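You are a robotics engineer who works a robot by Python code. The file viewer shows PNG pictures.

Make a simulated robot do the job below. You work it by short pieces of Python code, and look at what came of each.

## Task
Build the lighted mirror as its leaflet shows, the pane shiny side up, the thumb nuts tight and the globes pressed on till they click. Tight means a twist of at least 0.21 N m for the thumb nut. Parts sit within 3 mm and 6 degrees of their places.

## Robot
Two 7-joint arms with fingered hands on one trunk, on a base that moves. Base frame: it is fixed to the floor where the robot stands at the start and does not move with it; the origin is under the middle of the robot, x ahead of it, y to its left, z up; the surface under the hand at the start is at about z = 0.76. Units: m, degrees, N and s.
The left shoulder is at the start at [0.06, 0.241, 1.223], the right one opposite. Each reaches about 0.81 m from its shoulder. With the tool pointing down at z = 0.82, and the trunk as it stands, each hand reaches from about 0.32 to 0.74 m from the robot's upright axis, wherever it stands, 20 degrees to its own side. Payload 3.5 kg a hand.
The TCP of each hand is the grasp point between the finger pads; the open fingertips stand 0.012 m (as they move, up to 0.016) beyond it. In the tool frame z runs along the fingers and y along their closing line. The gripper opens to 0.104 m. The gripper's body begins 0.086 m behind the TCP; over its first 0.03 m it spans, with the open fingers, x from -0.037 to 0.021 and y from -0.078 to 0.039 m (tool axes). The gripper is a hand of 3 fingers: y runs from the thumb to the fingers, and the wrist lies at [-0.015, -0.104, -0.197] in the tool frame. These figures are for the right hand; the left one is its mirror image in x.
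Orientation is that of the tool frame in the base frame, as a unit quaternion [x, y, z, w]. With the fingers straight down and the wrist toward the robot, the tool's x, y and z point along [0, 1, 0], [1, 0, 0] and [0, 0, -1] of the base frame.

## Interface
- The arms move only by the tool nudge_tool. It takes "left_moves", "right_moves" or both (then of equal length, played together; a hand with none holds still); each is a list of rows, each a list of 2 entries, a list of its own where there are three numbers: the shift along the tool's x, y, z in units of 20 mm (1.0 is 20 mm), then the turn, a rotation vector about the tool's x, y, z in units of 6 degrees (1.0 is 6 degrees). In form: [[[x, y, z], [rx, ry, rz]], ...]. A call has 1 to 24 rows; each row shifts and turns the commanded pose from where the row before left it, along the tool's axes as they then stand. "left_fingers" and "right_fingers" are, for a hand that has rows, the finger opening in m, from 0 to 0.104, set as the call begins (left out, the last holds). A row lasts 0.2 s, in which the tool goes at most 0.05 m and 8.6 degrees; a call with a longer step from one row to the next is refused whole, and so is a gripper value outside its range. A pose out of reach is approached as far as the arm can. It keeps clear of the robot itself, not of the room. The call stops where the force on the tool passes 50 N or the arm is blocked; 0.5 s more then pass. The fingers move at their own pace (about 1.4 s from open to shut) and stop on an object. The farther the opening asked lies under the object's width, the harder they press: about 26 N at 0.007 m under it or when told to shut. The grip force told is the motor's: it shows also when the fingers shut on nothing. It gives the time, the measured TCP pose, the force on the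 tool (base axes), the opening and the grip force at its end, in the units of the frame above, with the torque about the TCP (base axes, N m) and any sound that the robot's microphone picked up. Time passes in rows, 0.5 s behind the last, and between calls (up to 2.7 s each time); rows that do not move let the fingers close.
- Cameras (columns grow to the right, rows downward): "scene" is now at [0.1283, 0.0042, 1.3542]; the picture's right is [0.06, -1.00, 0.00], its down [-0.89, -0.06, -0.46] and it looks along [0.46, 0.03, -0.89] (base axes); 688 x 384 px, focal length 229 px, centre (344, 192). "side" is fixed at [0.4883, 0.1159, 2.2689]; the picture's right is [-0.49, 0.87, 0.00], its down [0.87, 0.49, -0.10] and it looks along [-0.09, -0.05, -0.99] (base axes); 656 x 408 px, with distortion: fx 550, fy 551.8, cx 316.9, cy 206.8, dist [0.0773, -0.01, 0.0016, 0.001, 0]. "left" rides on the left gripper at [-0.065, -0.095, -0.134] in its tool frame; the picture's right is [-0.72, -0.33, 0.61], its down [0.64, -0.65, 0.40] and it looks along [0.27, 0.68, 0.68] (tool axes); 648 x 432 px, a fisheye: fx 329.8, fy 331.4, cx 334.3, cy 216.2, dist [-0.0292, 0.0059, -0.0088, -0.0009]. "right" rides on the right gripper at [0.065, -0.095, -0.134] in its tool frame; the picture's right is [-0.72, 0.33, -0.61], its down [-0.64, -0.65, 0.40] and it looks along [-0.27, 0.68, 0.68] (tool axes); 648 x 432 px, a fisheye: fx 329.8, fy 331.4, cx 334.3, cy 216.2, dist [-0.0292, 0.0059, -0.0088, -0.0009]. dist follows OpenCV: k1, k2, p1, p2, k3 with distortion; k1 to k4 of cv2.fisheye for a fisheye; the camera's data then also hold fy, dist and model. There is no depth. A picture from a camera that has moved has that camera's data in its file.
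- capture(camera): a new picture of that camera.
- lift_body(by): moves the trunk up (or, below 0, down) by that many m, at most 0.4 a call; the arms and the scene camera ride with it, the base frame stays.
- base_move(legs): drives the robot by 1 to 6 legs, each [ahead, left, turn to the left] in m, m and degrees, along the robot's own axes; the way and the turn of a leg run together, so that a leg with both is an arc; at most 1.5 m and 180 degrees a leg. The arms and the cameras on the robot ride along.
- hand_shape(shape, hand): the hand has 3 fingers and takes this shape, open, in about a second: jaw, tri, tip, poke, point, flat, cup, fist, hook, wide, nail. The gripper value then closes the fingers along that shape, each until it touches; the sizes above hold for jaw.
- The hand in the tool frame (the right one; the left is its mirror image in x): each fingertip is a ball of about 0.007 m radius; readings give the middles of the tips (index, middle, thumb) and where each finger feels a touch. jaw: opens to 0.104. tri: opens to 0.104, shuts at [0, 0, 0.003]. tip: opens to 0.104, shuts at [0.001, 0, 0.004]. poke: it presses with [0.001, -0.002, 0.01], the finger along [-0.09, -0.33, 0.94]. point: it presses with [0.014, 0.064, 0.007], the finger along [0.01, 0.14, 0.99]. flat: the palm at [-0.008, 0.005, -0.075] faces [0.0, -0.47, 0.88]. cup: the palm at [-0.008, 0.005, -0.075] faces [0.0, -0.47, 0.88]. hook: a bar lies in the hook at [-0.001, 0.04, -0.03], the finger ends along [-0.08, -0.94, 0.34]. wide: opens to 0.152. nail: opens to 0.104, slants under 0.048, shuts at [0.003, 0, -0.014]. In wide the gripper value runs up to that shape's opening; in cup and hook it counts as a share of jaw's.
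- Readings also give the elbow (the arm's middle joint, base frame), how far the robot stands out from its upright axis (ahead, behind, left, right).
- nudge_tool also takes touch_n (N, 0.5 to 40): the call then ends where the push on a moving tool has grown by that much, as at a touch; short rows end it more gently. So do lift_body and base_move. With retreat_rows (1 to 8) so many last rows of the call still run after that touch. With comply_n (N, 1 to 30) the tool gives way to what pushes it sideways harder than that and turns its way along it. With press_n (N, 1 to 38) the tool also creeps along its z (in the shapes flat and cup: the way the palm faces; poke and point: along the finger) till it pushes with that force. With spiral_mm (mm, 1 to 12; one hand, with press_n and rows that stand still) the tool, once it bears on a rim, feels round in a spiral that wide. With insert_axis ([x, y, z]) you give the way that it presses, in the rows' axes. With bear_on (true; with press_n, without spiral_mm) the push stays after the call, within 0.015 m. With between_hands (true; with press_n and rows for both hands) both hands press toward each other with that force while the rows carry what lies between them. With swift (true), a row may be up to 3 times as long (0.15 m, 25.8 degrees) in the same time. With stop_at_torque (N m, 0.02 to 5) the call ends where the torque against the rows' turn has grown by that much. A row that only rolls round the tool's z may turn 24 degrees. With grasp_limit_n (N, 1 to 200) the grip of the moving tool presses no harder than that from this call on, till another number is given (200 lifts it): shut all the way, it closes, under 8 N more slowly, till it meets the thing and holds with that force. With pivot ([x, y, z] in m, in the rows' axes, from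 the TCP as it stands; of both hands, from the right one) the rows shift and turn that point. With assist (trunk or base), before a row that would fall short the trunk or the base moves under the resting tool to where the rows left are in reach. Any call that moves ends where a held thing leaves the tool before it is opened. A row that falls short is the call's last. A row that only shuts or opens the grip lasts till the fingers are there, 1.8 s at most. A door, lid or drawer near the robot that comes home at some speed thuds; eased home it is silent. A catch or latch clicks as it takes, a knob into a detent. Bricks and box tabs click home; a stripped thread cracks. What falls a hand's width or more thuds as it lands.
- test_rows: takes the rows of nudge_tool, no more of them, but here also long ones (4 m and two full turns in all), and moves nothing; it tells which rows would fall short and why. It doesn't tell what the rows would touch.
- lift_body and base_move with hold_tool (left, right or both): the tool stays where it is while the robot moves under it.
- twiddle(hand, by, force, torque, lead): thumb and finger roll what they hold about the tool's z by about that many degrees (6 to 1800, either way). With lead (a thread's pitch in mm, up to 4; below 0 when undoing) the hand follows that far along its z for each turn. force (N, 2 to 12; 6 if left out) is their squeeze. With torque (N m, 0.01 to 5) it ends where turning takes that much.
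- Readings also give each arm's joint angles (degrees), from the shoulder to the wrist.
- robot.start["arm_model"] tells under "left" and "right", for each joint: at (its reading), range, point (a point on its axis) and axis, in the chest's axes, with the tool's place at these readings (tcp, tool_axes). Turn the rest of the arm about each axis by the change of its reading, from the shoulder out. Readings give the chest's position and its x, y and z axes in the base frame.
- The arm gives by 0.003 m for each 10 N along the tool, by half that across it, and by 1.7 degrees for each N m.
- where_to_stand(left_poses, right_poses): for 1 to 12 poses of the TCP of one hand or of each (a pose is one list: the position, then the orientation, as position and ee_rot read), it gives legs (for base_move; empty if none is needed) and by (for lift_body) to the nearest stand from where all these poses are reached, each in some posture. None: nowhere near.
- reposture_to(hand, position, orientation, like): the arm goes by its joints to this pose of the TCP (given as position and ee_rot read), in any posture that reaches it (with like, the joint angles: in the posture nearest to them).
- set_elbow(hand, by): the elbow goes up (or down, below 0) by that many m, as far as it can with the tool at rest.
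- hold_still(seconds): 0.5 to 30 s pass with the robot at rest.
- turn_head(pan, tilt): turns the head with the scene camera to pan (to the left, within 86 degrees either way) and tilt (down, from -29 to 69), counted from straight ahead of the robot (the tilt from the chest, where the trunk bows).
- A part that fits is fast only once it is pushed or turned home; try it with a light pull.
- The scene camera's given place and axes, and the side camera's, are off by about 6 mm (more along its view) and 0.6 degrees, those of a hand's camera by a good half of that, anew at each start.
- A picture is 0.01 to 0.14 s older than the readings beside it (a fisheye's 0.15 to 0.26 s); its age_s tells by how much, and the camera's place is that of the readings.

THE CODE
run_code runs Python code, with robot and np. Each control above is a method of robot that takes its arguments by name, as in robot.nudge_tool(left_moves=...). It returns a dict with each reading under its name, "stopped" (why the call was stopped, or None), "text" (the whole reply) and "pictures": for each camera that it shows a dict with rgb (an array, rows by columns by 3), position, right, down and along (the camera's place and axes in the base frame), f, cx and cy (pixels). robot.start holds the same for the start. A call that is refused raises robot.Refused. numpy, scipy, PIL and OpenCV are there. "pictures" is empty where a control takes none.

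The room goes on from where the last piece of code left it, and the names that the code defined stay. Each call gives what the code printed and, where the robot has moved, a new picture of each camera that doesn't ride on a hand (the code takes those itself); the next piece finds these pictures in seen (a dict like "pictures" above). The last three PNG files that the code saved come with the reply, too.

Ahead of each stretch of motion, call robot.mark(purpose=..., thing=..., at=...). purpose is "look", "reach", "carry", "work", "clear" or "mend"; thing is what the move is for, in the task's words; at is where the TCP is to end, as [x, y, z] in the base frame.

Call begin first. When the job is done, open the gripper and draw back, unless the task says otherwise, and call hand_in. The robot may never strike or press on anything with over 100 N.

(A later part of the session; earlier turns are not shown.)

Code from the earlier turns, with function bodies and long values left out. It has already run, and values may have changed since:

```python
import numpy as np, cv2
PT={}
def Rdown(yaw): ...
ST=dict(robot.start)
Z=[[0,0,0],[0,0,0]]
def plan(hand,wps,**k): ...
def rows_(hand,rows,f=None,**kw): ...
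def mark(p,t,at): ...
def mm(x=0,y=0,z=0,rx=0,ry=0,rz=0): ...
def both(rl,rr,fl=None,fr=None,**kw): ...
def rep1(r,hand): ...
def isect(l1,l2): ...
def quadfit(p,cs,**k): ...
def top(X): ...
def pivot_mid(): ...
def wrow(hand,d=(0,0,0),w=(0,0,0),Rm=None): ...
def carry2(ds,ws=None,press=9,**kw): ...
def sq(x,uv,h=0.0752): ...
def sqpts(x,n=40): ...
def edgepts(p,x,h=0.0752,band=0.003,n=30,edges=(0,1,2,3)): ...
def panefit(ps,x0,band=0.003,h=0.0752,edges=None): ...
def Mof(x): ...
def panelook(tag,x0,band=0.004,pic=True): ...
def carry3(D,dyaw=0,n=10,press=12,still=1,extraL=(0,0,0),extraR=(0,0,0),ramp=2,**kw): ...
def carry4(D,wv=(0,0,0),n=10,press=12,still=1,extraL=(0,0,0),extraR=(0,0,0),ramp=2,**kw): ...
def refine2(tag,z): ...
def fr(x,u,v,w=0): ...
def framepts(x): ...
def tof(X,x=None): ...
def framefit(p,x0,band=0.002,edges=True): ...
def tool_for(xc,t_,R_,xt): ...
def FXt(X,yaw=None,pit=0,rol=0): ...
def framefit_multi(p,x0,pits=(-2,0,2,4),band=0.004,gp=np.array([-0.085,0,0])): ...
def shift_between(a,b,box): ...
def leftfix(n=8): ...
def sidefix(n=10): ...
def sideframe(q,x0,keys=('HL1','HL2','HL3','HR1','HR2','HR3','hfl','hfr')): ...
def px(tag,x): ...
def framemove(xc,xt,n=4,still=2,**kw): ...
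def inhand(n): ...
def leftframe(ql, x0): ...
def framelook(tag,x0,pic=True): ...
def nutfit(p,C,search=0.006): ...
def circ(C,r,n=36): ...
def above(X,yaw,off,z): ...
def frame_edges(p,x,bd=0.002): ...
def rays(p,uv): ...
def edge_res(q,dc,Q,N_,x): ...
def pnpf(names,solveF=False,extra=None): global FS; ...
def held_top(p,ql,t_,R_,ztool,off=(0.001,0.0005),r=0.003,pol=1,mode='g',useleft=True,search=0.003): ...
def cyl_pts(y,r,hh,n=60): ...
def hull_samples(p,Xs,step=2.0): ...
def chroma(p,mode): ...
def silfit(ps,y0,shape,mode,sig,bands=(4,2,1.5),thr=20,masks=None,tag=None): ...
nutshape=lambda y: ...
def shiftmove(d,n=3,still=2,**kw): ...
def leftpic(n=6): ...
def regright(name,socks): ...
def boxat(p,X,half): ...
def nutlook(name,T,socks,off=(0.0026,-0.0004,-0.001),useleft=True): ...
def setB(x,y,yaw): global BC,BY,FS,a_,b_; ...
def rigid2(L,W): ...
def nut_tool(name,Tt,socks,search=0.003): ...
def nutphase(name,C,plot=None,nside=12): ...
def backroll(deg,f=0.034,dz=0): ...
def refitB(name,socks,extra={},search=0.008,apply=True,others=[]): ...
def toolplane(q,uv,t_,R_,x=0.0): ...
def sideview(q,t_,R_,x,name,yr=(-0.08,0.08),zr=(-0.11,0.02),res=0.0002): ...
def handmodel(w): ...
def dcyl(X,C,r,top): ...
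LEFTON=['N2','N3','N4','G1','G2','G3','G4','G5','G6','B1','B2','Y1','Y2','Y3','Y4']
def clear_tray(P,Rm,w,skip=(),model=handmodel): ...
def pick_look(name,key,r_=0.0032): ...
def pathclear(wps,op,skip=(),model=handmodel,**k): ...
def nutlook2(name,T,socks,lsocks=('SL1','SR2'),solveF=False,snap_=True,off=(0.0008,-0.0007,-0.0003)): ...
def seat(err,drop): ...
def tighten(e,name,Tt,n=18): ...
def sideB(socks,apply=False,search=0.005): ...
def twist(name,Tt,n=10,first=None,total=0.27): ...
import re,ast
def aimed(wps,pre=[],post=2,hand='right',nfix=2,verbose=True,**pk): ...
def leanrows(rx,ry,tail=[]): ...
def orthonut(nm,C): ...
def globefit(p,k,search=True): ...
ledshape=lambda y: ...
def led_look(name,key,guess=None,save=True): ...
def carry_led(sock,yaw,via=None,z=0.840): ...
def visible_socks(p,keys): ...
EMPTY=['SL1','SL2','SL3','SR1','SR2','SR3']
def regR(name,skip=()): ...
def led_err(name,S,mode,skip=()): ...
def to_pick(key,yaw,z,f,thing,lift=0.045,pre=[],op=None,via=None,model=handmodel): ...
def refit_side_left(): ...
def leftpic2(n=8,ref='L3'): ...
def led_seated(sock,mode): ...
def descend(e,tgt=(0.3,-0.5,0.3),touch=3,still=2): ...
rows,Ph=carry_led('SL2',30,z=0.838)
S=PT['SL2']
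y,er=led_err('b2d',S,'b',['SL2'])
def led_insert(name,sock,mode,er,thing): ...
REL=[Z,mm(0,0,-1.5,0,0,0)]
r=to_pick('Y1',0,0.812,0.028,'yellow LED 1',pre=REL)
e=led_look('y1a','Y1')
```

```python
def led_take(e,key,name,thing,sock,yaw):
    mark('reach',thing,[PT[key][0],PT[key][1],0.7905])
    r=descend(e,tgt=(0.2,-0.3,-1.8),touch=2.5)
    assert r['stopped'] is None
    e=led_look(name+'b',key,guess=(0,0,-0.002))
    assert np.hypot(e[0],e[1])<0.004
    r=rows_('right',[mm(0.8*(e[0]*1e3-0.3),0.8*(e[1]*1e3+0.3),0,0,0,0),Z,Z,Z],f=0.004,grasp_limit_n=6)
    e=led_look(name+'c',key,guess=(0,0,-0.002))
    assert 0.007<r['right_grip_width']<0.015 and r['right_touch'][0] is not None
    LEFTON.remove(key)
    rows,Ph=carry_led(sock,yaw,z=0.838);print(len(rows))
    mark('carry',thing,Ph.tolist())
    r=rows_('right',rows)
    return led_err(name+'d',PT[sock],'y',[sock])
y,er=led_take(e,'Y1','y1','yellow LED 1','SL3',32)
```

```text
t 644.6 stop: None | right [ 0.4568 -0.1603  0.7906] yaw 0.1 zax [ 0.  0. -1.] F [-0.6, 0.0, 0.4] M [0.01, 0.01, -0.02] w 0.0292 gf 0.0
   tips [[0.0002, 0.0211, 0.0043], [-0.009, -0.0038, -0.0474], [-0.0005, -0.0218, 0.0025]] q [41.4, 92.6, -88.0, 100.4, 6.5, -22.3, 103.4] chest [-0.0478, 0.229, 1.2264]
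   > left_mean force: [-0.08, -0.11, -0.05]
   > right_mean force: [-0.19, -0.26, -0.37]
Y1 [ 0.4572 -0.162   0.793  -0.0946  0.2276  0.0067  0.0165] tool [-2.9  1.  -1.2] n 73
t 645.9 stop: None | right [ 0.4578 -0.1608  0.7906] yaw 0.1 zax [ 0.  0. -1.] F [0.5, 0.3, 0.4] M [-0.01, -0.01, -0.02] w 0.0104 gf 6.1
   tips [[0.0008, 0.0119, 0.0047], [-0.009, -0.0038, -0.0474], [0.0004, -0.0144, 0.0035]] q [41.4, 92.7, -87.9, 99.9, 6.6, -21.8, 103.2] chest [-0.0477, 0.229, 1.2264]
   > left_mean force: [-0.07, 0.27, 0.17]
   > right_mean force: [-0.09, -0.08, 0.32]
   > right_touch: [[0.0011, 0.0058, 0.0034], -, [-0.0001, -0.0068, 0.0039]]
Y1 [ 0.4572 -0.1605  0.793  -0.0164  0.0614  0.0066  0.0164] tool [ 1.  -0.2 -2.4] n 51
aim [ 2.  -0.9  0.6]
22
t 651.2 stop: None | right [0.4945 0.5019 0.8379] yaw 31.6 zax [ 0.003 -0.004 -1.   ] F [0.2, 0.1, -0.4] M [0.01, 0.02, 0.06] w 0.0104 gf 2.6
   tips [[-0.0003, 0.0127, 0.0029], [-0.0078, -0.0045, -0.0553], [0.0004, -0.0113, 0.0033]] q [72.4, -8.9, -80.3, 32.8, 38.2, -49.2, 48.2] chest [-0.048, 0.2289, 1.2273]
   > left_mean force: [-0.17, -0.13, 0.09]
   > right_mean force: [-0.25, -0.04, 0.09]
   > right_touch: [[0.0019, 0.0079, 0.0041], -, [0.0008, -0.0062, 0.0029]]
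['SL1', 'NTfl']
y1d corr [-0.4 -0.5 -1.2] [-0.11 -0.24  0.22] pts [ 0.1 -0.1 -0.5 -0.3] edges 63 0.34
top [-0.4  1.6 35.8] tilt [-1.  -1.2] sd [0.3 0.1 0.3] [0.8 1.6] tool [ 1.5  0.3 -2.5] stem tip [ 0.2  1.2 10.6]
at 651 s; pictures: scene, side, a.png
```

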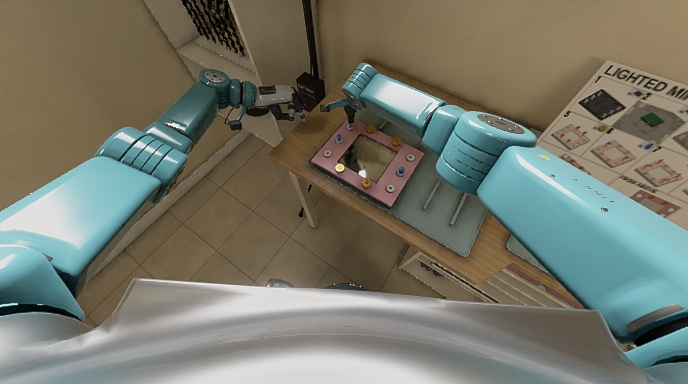

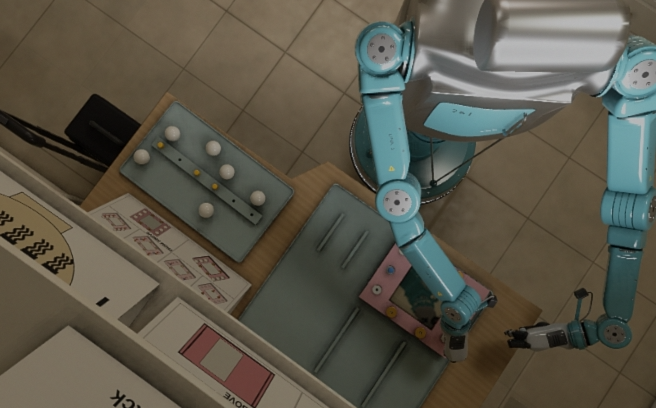

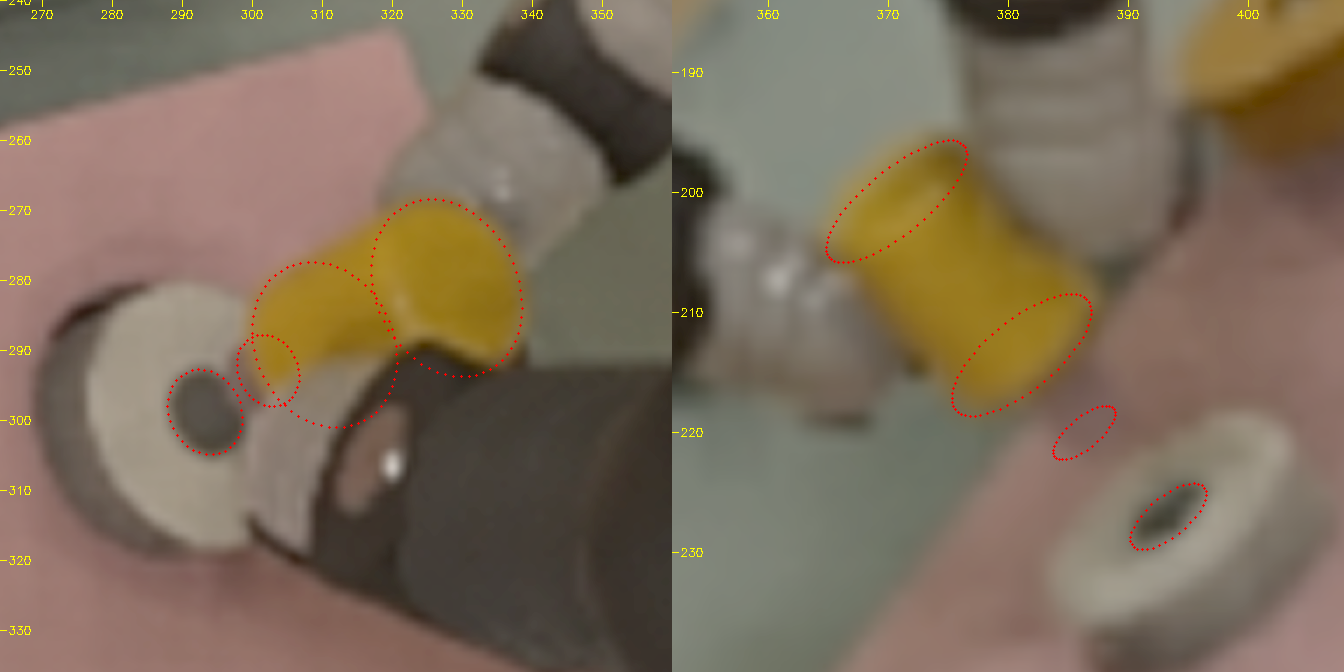

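```python
y=led_insert('y1e','SL3','y',er,'yellow LED 1')
```

```text
t 652.5 stop: None | right [0.4934 0.502  0.8307] yaw 31.6 zax [ 0.003 -0.002 -1.   ] F [0.2, -0.2, -0.1] M [0.01, 0.02, 0.02] w 0.0104 gf 3.4
   tips [[-0.0003, 0.0127, 0.0029], [-0.0073, -0.0038, -0.0544], [0.0004, -0.0113, 0.0033]] q [71.7, -9.6, -80.4, 31.2, 37.8, -47.9, 48.0] chest [-0.0479, 0.2288, 1.2273]
   > left_mean force: [-0.16, -0.29, 0.22]
   > right_mean force: [0.06, -0.34, 0.19]
   > right_touch: [[0.0025, 0.008, 0.0033], -, [0.0013, -0.0064, 0.0033]]
['SL1', 'NTfl']
y1e1 corr [-0.6 -0.6 -0.9] [-0.1  -0.21  0.23] pts [ 0.1 -0.2 -0.6 -0.3] edges 59 0.32
top [-0.7  1.8 28.1] tilt [-1.1 -0.6] sd [0.3 0.1 0.3] [0.7 1.6] tool [ 1.5  0.4 -2.6] stem tip [-0.4  1.3  2.9]
t 655.4 stop: None | right [0.495  0.5021 0.8178] yaw 31.6 zax [ 0.003 -0.002 -1.   ] F [0.7, -0.7, 3.7] M [0.02, -0.03, 0.0] w 0.0095 gf 5.6
   tips [[0.0013, 0.0115, 0.0035], [-0.0073, -0.0038, -0.0544], [0.0004, -0.0113, 0.0033]] q [70.8, -12.3, -79.8, 24.8, 38.3, -44.3, 45.7] chest [-0.0481, 0.2287, 1.2273]
   > left_mean force: [-0.05, -0.02, -0.07]
   > right_mean force: [0.45, -0.01, 0.76]
   > right_touch: [[0.0023, 0.0081, 0.0044], -, [0.0011, -0.0054, 0.0035]]
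['SL1', 'NTfl']
y1e2 corr [ 0.2 -1.5 -1.9] [-0.05 -0.13  0.28] pts [ 0.  -0.1 -0.5 -0.2] edges 55 0.39
top [ 0.4  0.3 16.7] tilt [0.3 0.4] sd [0.4 0.1 0.3] [0.7 1.8] tool [ 1.   0.3 -4. ] stem tip [ 0.3  0.4 -8.5]
at 655 s; pictures: scene, side, a.png
```

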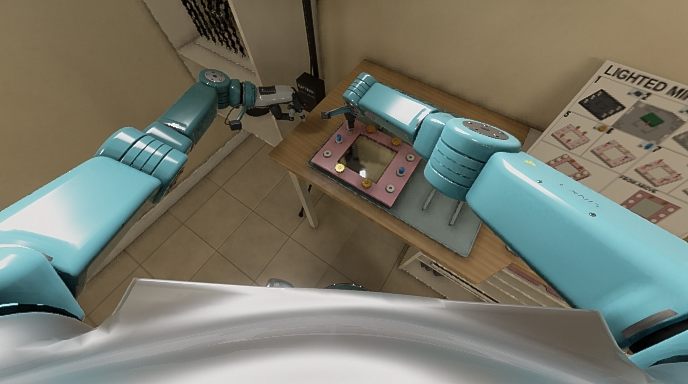

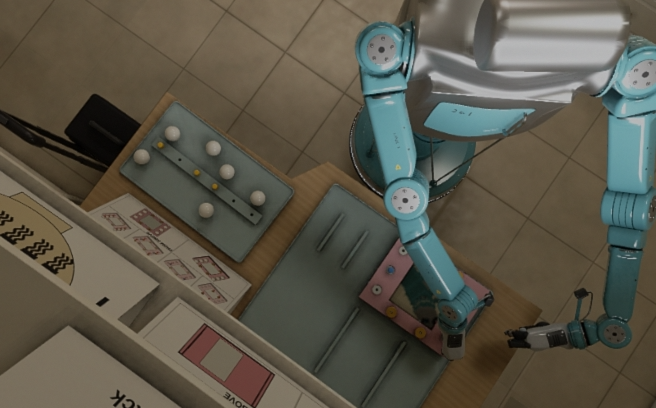

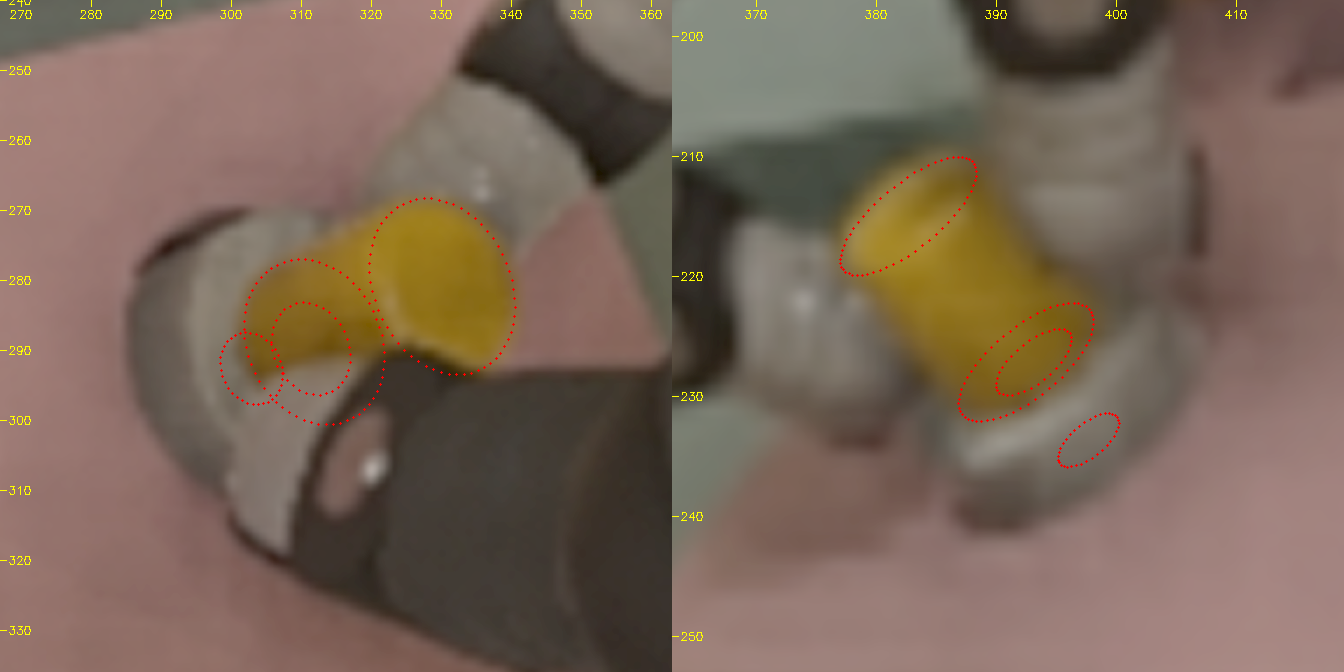

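```python
EMPTY.remove('SL3')
def aimed(wps,pre=[],post=2,hand='right',nfix=2,verbose=True,**pk):
    wps=[(np.array(p,float),r_) for p,r_ in wps];tgt=wps[-1][0].copy();Rg=Rdown(wps[-1][1]) if np.isscalar(wps[-1][1]) else wps[-1][1]
    tips=np.array(ST[hand+'_fingertips'])
    for it in range(2):
        rows=pre+plan(hand,wps,**pk);assert len(rows)<=24,len(rows)
        t=robot.test_rows(**{hand+'_moves':rows})['text'];assert t.startswith('every row'),t
        W=np.array(ast.literal_eval(re.search(hand+r' fingertips at the last pose.*?: (\[\[.*?\]\])',t).group(1)))
        err=(W-tips@Rg.T).mean(0)-tgt
        if it==0:
            if verbose: print('aim error',np.round(err*1e3,1),len(rows))
            wps=wps[:-nfix]+[(p-err,r_) for p,r_ in wps[-nfix:]]
    return rows+[Z]*min(post,24-len(rows))
r=to_pick('Y3',-12,0.812,0.028,'yellow LED 2',pre=[Z])
led_seated('SL3','y')
e=led_look('y2a','Y3')
```

```text
clear ((25.7, 'rack', 'ix'), [0.44, -0.284, 0.812])
aim error [ 2.8 -2.2 -2.2] 22
t 661.3 stop: None | right [ 0.4415 -0.2826  0.8135] yaw -11.4 zax [ 0.002  0.001 -1.   ] F [0.9, -0.5, 0.1] M [-0.04, 0.0, -0.02] w 0.0273 gf 0.1
   tips [[-0.0002, 0.0202, 0.0048], [-0.0091, -0.0033, -0.0477], [-0.0003, -0.0208, 0.003]] q [65.3, 101.0, -113.2, 89.7, 14.9, -10.8, 99.7] chest [-0.0486, 0.2283, 1.2273]
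   > left_mean force: [-0.03, -0.23, 0.48]
   > right_mean force: [-0.21, 0.2, -0.28]
SL3 top [ 0.5 -0.2 16.8] tilt [0.6 0.8]
Y3 [ 0.4412 -0.2835  0.793  -0.066   0.2324  0.0067  0.0162] tool [-2.1 -2.1 20.5] n 52
at 661 s; pictures: scene, side, a.png
```

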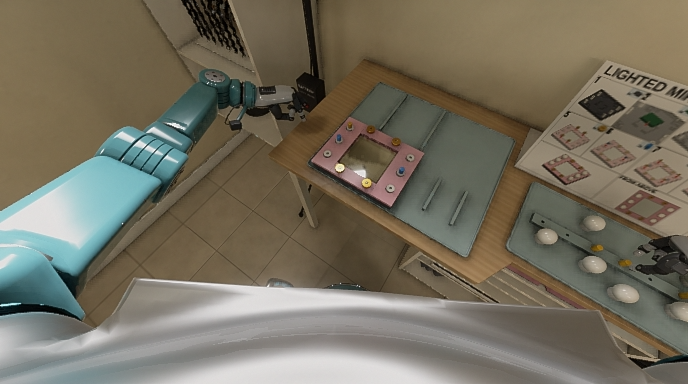

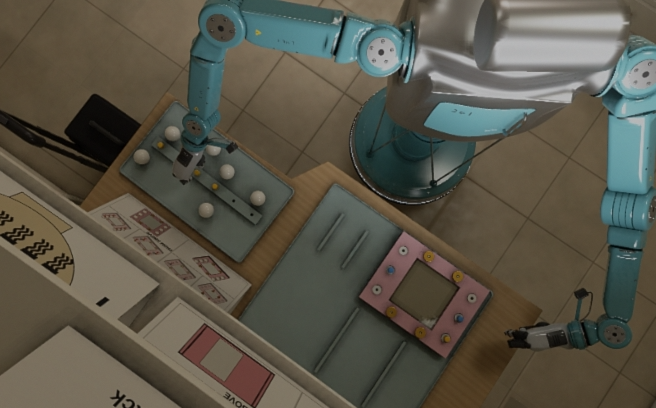

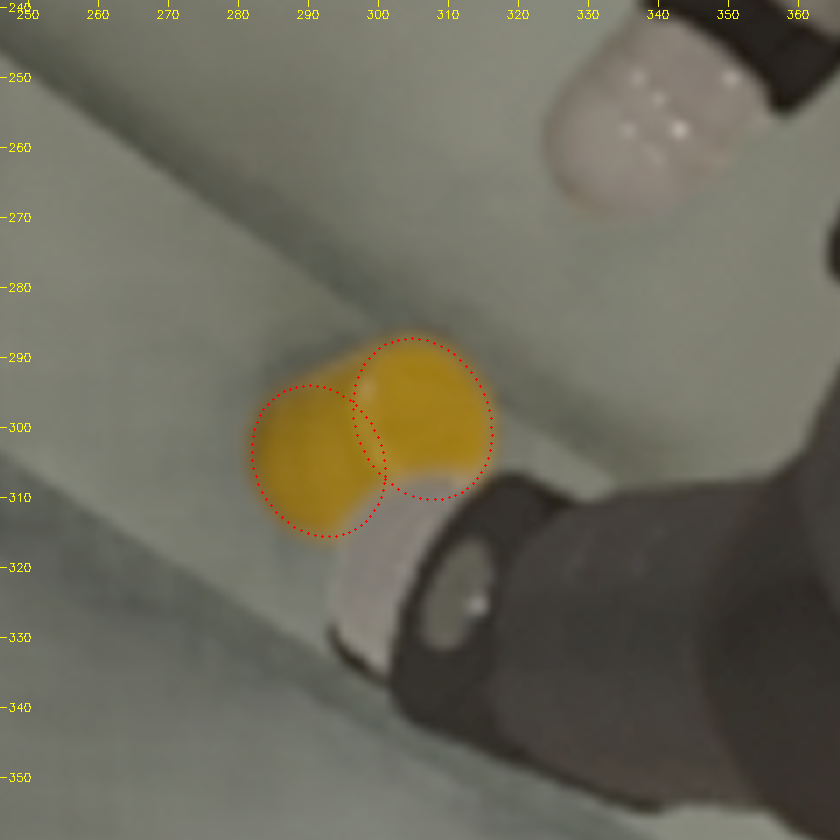

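```python
y,er=led_take(e,'Y3','y2','yellow LED 2','SL1',38)
```

```text
t 662.8 stop: None | right [ 0.4384 -0.285   0.7911] yaw -11.8 zax [ 0.  0. -1.] F [-0.3, 0.0, -0.2] M [-0.04, 0.01, 0.01] w 0.0273 gf 0.0
   tips [[-0.0002, 0.0202, 0.0048], [-0.0091, -0.0033, -0.0477], [-0.0003, -0.0208, 0.003]] q [77.8, 98.7, -127.7, 86.4, 3.2, -10.6, 111.3] chest [-0.0486, 0.2282, 1.2273]
   > left_mean force: [-0.17, 0.05, 0.23]
   > right_mean force: [-0.04, 0.36, -0.07]
Y3 [ 0.4391 -0.2836  0.793   0.7123 -0.2617  0.0066  0.0167] tool [ 1.4  1.  -0.9] n 74
t 664.1 stop: None | right [ 0.4392 -0.2839  0.7914] yaw -11.8 zax [ 0.  0. -1.] F [0.9, 0.0, -0.9] M [0.03, -0.04, -0.03] w 0.0094 gf 6.1
   tips [[0.0006, 0.0115, 0.0033], [-0.0092, -0.0039, -0.0496], [0.0009, -0.0141, 0.0029]] q [77.5, 98.5, -127.4, 86.4, 3.5, -10.7, 111.2] chest [-0.0484, 0.2282, 1.2272]
   > left_mean force: [0.07, 0.11, -0.25]
   > right_mean force: [0.38, -0.26, 0.27]
   > right_touch: [[0.0011, 0.0057, 0.0039], -, [0.0007, -0.0076, 0.0027]]
Y3 [ 0.4393 -0.2822  0.793  -0.0036  0.2187  0.0066  0.0163] tool [ 1.5 -1.  -1.6] n 50
aim [-0.9 -0.5  0.9]
24
t 669.3 stop: None | right [0.3699 0.5129 0.8377] yaw 38.3 zax [-0.001 -0.002 -1.   ] F [0.0, 0.3, 0.1] M [-0.01, 0.0, -0.05] w 0.0099 gf 5.6
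   tips [[0.0009, 0.01, 0.0033], [-0.0091, -0.0024, -0.0593], [0.0004, -0.0132, 0.0019]] q [68.6, -1.4, -87.6, 68.2, 29.2, -64.7, 66.8] chest [-0.0476, 0.2284, 1.2264]
   > right_touch: [[0.001, 0.0061, 0.004], -, [0.0009, -0.0081, 0.0028]]
[]
y2d corr [-0.1 -1.1 -1. ] [ 0.07 -0.    0.09] pts [] edges 28 0.28
top [-3.7  0.6 34.8] tilt [-1.7 -0.2] sd [0.2 0.1 0.2] [0.8 1.1] tool [ 2.  -1.5 -2. ] stem tip [-3.6 -0.1  9.6]
at 669 s; pictures: scene, side, a.png
```

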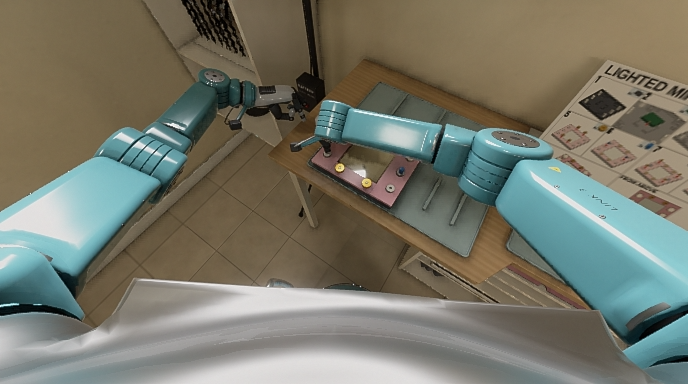

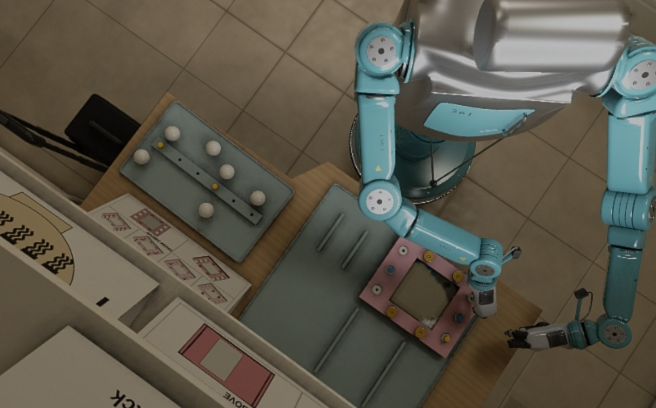

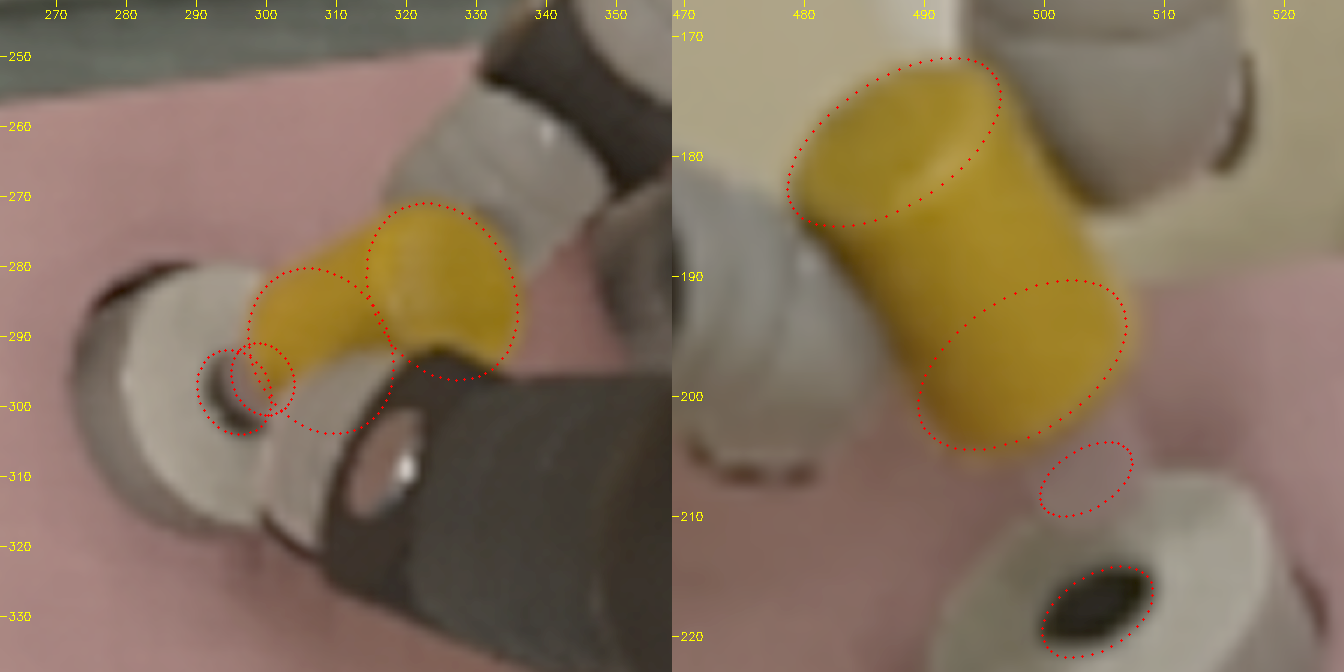

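```python
import inspect
y=led_insert('y2e','SL1','y',er,'yellow LED 2')
```

```text
t 670.3 stop: None | right [0.373  0.5146 0.831 ] yaw 38.3 zax [-0.001 -0.002 -1.   ] F [-0.7, -0.6, -0.2] M [0.0, 0.03, 0.04] w 0.0099 gf 6.0
   tips [[0.0009, 0.01, 0.0033], [-0.0091, -0.0024, -0.0593], [0.0004, -0.0132, 0.0019]] q [68.0, -1.7, -87.7, 66.6, 28.7, -63.4, 66.5] chest [-0.0476, 0.2286, 1.2264]
   > left_mean force: [0.07, -0.26, 0.21]
   > right_mean force: [-0.22, -0.15, -0.08]
   > right_touch: [[0.0012, 0.0057, 0.0041], -, [0.001, -0.0074, 0.0031]]
[]
y2e1 corr [ 0.9 -0.8 -0.8] [0.03 0.02 0.11] pts [] edges 30 0.39
top [-0.5  0.2 27.7] tilt [-2.3  2.1] sd [0.2 0.1 0.2] [0.8 1.3] tool [ 1.9 -1.1 -2.1] stem tip [-1.4 -0.8  2.6]
t 672.9 stop: None | right [0.3751 0.5147 0.819 ] yaw 38.3 zax [ 0.  0. -1.] F [1.3, -1.5, 3.9] M [-0.01, 0.02, -0.05] w 0.0099 gf 6.0
   tips [[0.0009, 0.01, 0.0033], [-0.0091, -0.0024, -0.0593], [0.0004, -0.0132, 0.0019]] q [66.9, -2.4, -88.0, 64.2, 27.9, -61.5, 66.2] chest [-0.0479, 0.2282, 1.2265]
   > left_mean force: [0.04, 0.17, -0.06]
   > right_mean force: [0.16, -0.4, 0.84]
   > right_touch: [[0.0006, 0.006, 0.0041], -, [0.0011, -0.0083, 0.0032]]
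[]
y2e2 corr [-0.6 -0.9 -1.4] [ 0.04 -0.09  0.17] pts [] edges 29 0.36
top [ 0.6  0.8 17.2] tilt [-1.9  0.2] sd [0.2 0.1 0.2] [0.8 1.6] tool [ 2.  -1.8 -2.9] stem tip [ 0.6 -0.  -8. ]
at 673 s; pictures: scene, side, a.png
```

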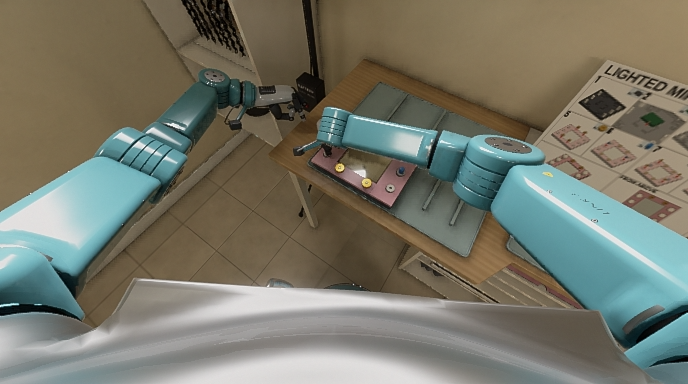

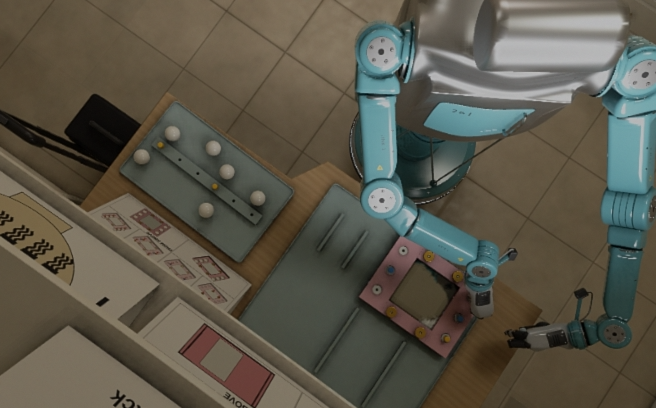

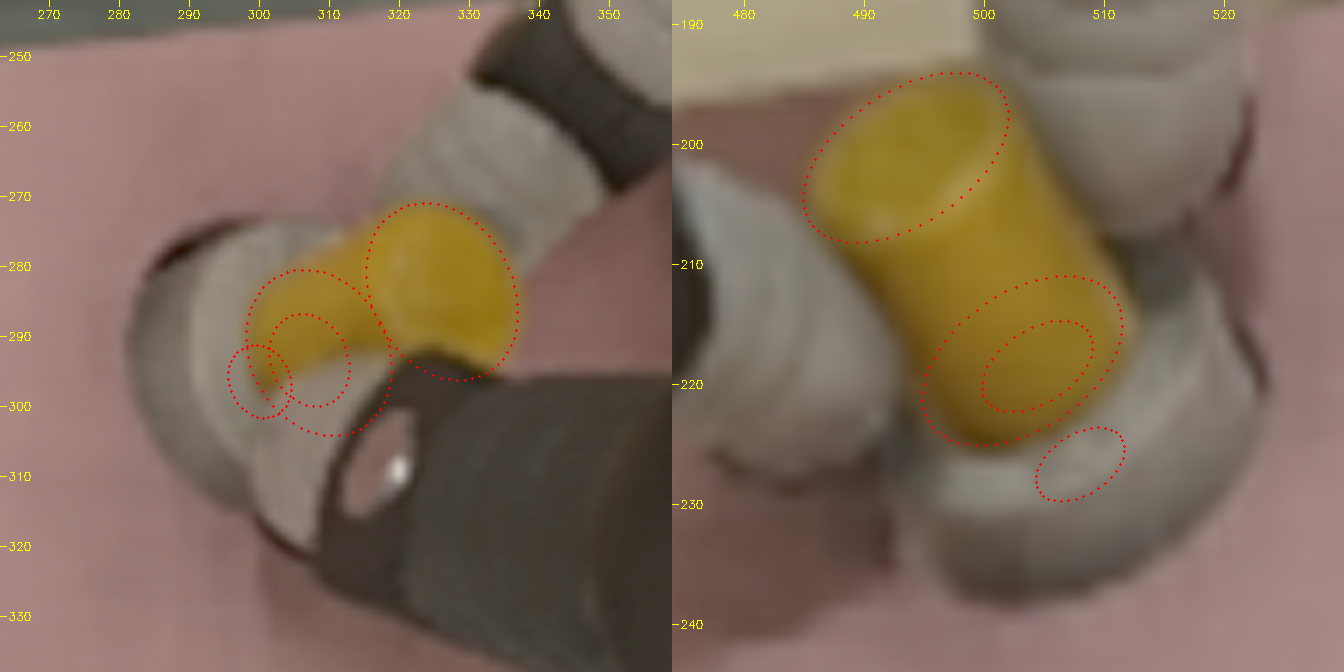

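```python
EMPTY.remove('SL1')
r=to_pick('Y2',-58,0.812,0.028,'yellow LED 3',pre=[Z])
led_seated('SL1','y')
e=led_look('y3a','Y2')
```

```text
clear ((16.6, 'G3', 'th'), [0.448, -0.222, 0.812])
aim error [-4.6 -1.2 -1.4] 21
t 678.9 stop: None | right [ 0.4503 -0.2196  0.8119] yaw -58.1 zax [-0.002  0.001 -1.   ] F [1.1, 0.0, 0.8] M [0.02, 0.05, -0.01] w 0.0281 gf 0.0
   tips [[-0.0002, 0.0226, 0.0043], [-0.0087, -0.0035, -0.0476], [-0.0001, -0.022, 0.0024]] q [39.5, 90.0, -77.4, 101.5, 36.3, -61.1, 124.6] chest [-0.0477, 0.2285, 1.2267]
   > left_mean force: [-0.38, -0.44, 0.4]
   > right_mean force: [-0.19, -0.02, -0.27]
SL1 top [ 0.1  0.6 16.8] tilt [-0.8 -0.6]
Y2 [ 0.4479 -0.2211  0.793   0.1503  0.1201  0.0066  0.0163] tool [-4.1  0.7 19. ] n 51
at 679 s; pictures: scene, side, a.png
```

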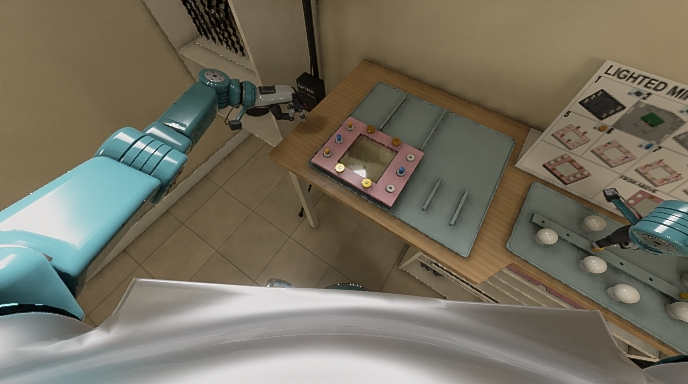

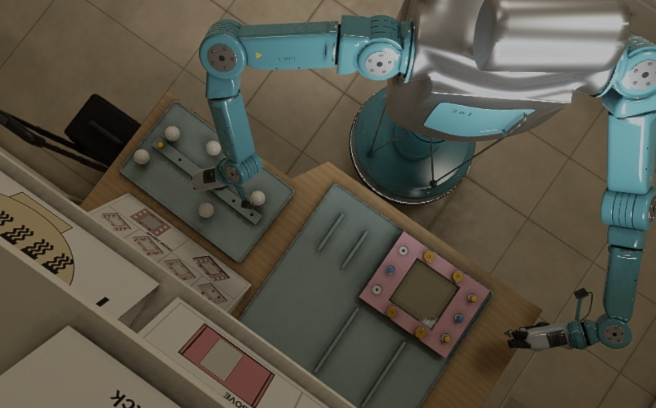

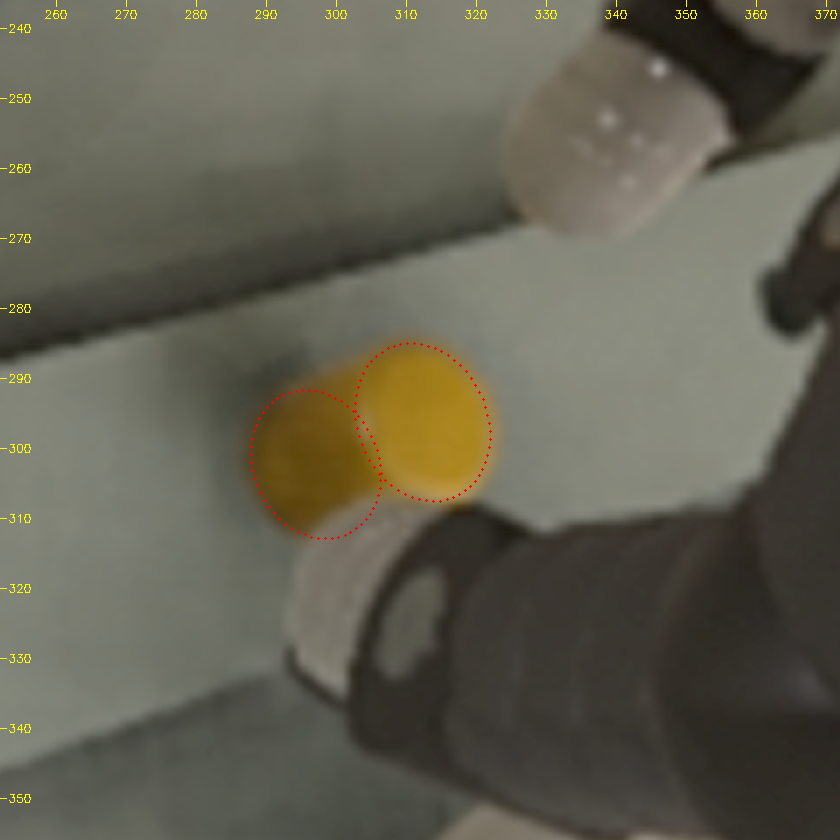

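```python
y,er=led_take(e,'Y2','y3','yellow LED 3','SR3',10)
```

```text
t 680.5 stop: None | right [ 0.4459 -0.2245  0.7904] yaw -58.1 zax [-0.002  0.001 -1.   ] F [0.4, 0.0, -0.7] M [0.02, 0.02, 0.01] w 0.0281 gf 0.2
   tips [[-0.0002, 0.0226, 0.0043], [-0.0087, -0.0035, -0.0476], [-0.0001, -0.022, 0.0024]] q [37.8, 87.9, -78.7, 98.8, 34.2, -58.8, 126.8] chest [-0.0477, 0.2285, 1.2267]
   > left_mean force: [-0.27, 0.05, -0.75]
   > right_mean force: [0.06, 0.14, -0.24]
Y2 [ 0.4489 -0.222   0.793   0.1547 -0.2272  0.0066  0.0165] tool [ 1.7 -0.6 -2.3] n 72
t 681.7 stop: None | right [ 0.4468 -0.2239  0.7894] yaw -58.1 zax [-0.002  0.001 -1.   ] F [0.5, 0.2, 0.1] M [-0.01, -0.02, -0.07] w 0.0104 gf 6.2
   tips [[0.0014, 0.0104, 0.0038], [-0.0093, -0.0042, -0.0484], [0.0003, -0.0142, 0.0027]] q [37.8, 87.6, -78.6, 98.5, 34.2, -58.9, 126.7] chest [-0.0476, 0.2285, 1.2267]
   > left_mean force: [0.3, 0.17, 0.12]
   > right_mean force: [-0.05, -0.08, 0.08]
   > right_touch: [[0.0023, 0.0053, 0.0042], -, [0.0013, -0.0082, 0.0034]]
Y2 [ 0.4488 -0.2207  0.793   0.3281  0.0293  0.0067  0.0166] tool [ 1.1 -1.3 -2.2] n 46
aim [0.7 0.4 0. ]
19
t 685.6 stop: None | right [0.4742 0.2877 0.8374] yaw 10.0 zax [ 0.003  0.003 -1.   ] F [0.6, 0.5, -0.1] M [0.03, 0.0, 0.02] w 0.0093 gf 5.7
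   tips [[0.0014, 0.0104, 0.0038], [-0.0092, -0.0026, -0.0584], [0.0002, -0.0128, 0.0032]] q [62.7, 33.6, -80.6, 96.6, 24.0, -76.8, 83.5] chest [-0.0477, 0.2285, 1.2265]
   > left_mean force: [0.18, -0.15, -0.24]
   > right_mean force: [-0.15, 0.47, -0.45]
   > right_touch: [[0.0019, 0.0058, 0.0039], -, [0.0014, -0.0075, 0.0027]]
['NTfl', 'NTfr']
y3d corr [-0.6 -2.7  0.3] [-0.29  0.21  0.02] pts [0.5 0.5 1.2 0.7] edges 68 0.52
top [-2.   1.8 36. ] tilt [-0.8  1. ] sd [0.5 0.2 0.4] [1. 2.] tool [ 2.3 -1.9 -4.3] stem tip [-2.5  1.4 10.8]
at 686 s; pictures: scene, side, a.png
```

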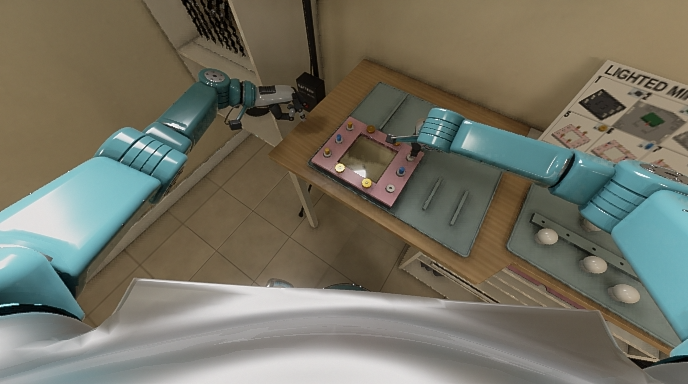

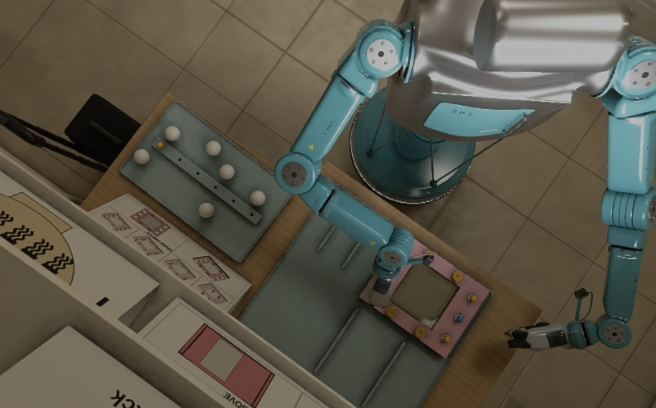

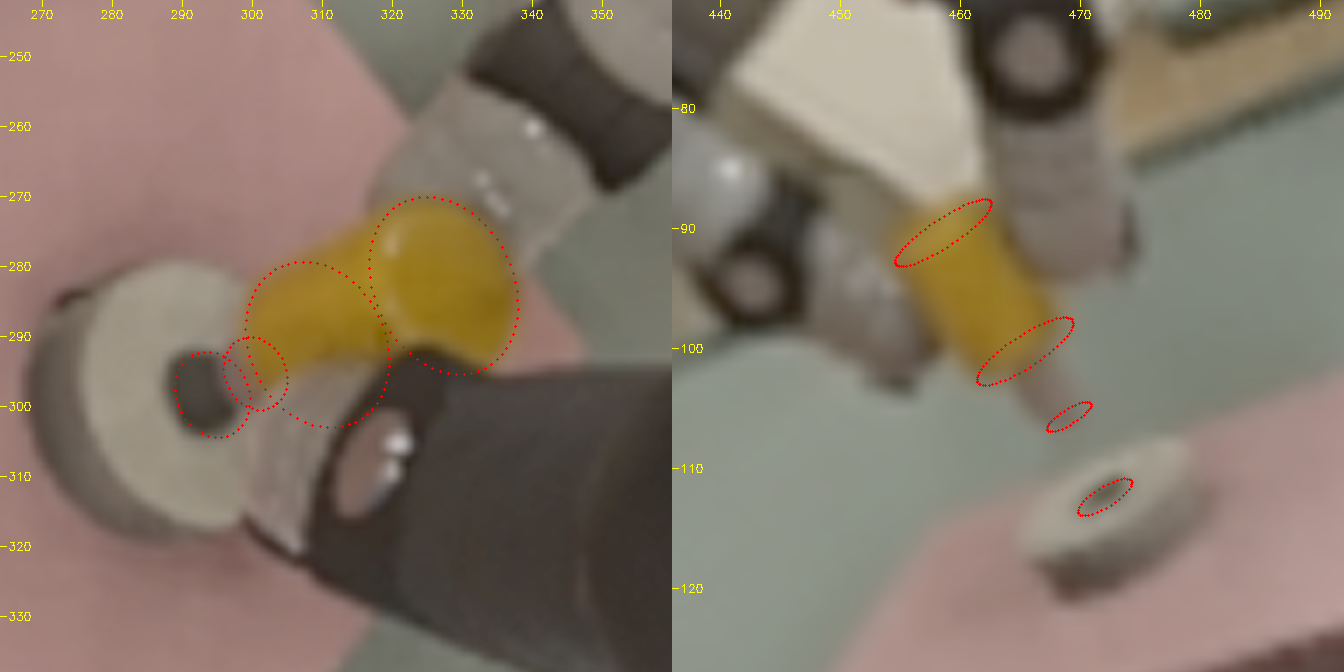

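```python
y=led_insert('y3e','SR3','y',er,'yellow LED 3')
```

```text
t 686.7 stop: None | right [0.4761 0.2866 0.8306] yaw 9.8 zax [ 0.003  0.003 -1.   ] F [-0.3, 0.9, -0.7] M [0.02, 0.02, 0.02] w 0.0093 gf 6.0
   tips [[0.0014, 0.0104, 0.0038], [-0.0092, -0.0026, -0.0584], [0.0002, -0.0128, 0.0032]] q [62.2, 33.4, -80.7, 95.5, 23.5, -75.8, 83.5] chest [-0.0476, 0.2286, 1.2265]
   > left_mean force: [0.03, 0.16, -0.13]
   > right_mean force: [0.13, -0.2, -0.56]
   > right_touch: [[0.0023, 0.0062, 0.0034], -, [0.0007, -0.0086, 0.003]]
['NTfl', 'NTfr']
y3e1 corr [-0.9 -1.5 -0.9] [-0.35  0.01  0.05] pts [0.4 0.4 1.1 0.7] edges 70 0.49
top [-0.1  0.8 29.9] tilt [-0.6  1.1] sd [0.4 0.2 0.4] [1.  1.9] tool [ 2.  -1.6 -3.8] stem tip [-0.6  0.6  4.7]
t 689.4 stop: None | right [0.4767 0.2862 0.8188] yaw 9.8 zax [ 0.005  0.003 -1.   ] F [-0.6, -0.1, 2.6] M [0.0, 0.0, -0.02] w 0.0093 gf 6.0
   tips [[0.0014, 0.0104, 0.0038], [-0.0092, -0.0026, -0.0584], [0.0002, -0.0128, 0.0032]] q [60.9, 32.8, -80.9, 93.6, 22.1, -74.0, 83.8] chest [-0.048, 0.2285, 1.2265]
   > left_mean force: [0.04, -0.1, -0.02]
   > right_mean force: [-0.1, -0.03, 0.24]
   > right_touch: [[0.0019, 0.0062, 0.0047], -, [0.0007, -0.0083, 0.003]]
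['NTfl', 'NTfr']
y3e2 corr [-1.2 -1.9 -0. ] [-0.45  0.12  0.06] pts [0.4 0.4 1.2 0.8] edges 62 0.53
top [ 0.6  0.5 16.6] tilt [0.3 1.4] sd [0.4 0.2 0.4] [1.1 2. ] tool [ 1.9 -1.6 -4.1] stem tip [-0.   0.6 -8.6]
at 689 s; pictures: scene, side, a.png
```

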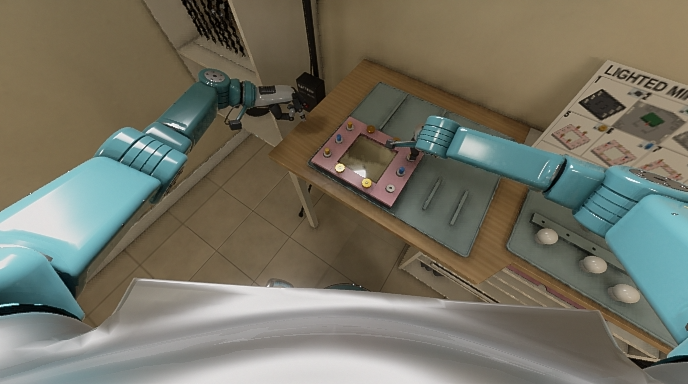

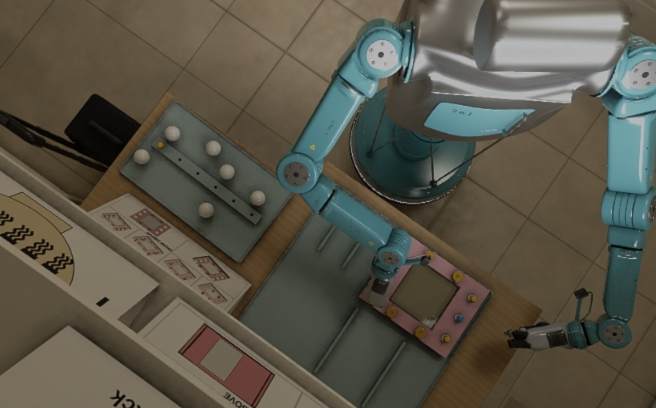

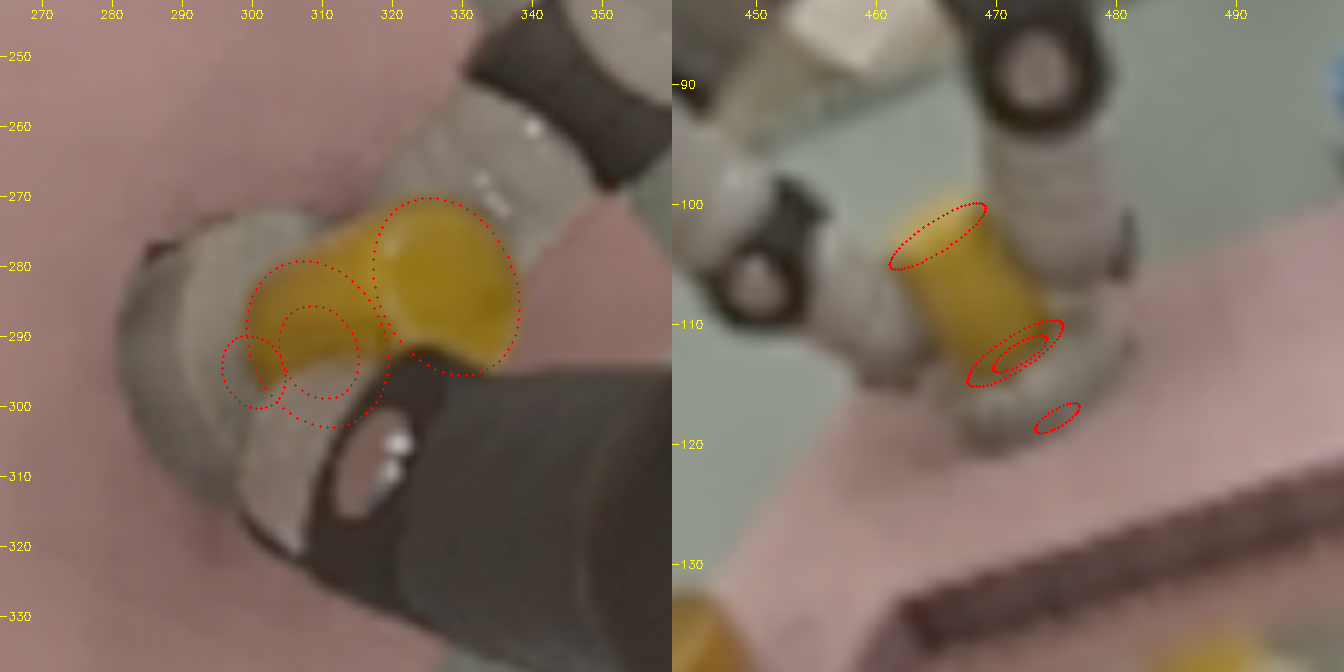

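```python
EMPTY.remove('SR3')
for yw in (-90,-80,-75,-70,-60,-50,-40,-30):
    P=PT['Y4'].copy();P[2]=0.7895
    print(yw,clear_tray(P,Rdown(yw),0.028,['Y4']))
```

```text
-90 [(2.7, 'rack', 'ix'), (15.9, 'G5', 'th'), (24.3, 'G6', 'ix')]
-80 [(2.7, 'rack', 'ix'), (12.0, 'G5', 'th'), (19.5, 'G6', 'ix')]
-75 [(2.7, 'rack', 'ix'), (9.9, 'G5', 'th'), (17.1, 'G6', 'ix')]
-70 [(2.7, 'rack', 'ix'), (7.8, 'G5', 'th'), (14.7, 'G6', 'ix')]
-60 [(2.7, 'rack', 'ix'), (3.4, 'G5', 'th'), (10.4, 'G6', 'ix')]
-50 [(-0.9, 'G5', 'th'), (2.7, 'rack', 'ix'), (6.9, 'G6', 'ix')]
-40 [(-5.0, 'G5', 'th'), (3.1, 'rack', 'ix'), (4.5, 'G6', 'ix')]
-30 [(-8.2, 'G5', 'th'), (3.7, 'G6', 'ix'), (3.7, 'rack', 'ix')]
at 689 s; pictures: none, as the robot has not moved
```

```python
r=to_pick('Y4',-77,0.812,0.028,'yellow LED 4',pre=[Z])
led_seated('SR3','y')
e=led_look('y4a','Y4')
```

```text
clear ((15.6, 'G5', 'th'), [0.423, -0.407, 0.812])
aim error [0.1 0.7 1.2] 20
t 694.9 stop: None | right [ 0.4244 -0.4085  0.8111] yaw -77.1 zax [-0.006 -0.005 -1.   ] F [0.8, 0.2, 0.2] M [-0.03, 0.01, 0.0] w 0.0262 gf 0.0
   tips [[0.0008, 0.021, 0.0035], [-0.0088, -0.0036, -0.0468], [0.0001, -0.0221, 0.003]] q [39.5, 92.4, -87.6, 71.1, 59.0, -41.4, 113.1] chest [-0.0477, 0.2286, 1.2269]
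   > left_mean force: [0.05, 0.34, -0.02]
   > right_mean force: [0.06, -0.12, -0.32]
SR3 top [ 1.  -1.  17.1] tilt [0.2 0. ]
Y4 [ 0.4234 -0.4058  0.793   0.2491 -0.2232  0.0068  0.0164] tool [-2.2 -2.3 19.1] n 51
at 695 s; pictures: scene, side, a.png
```

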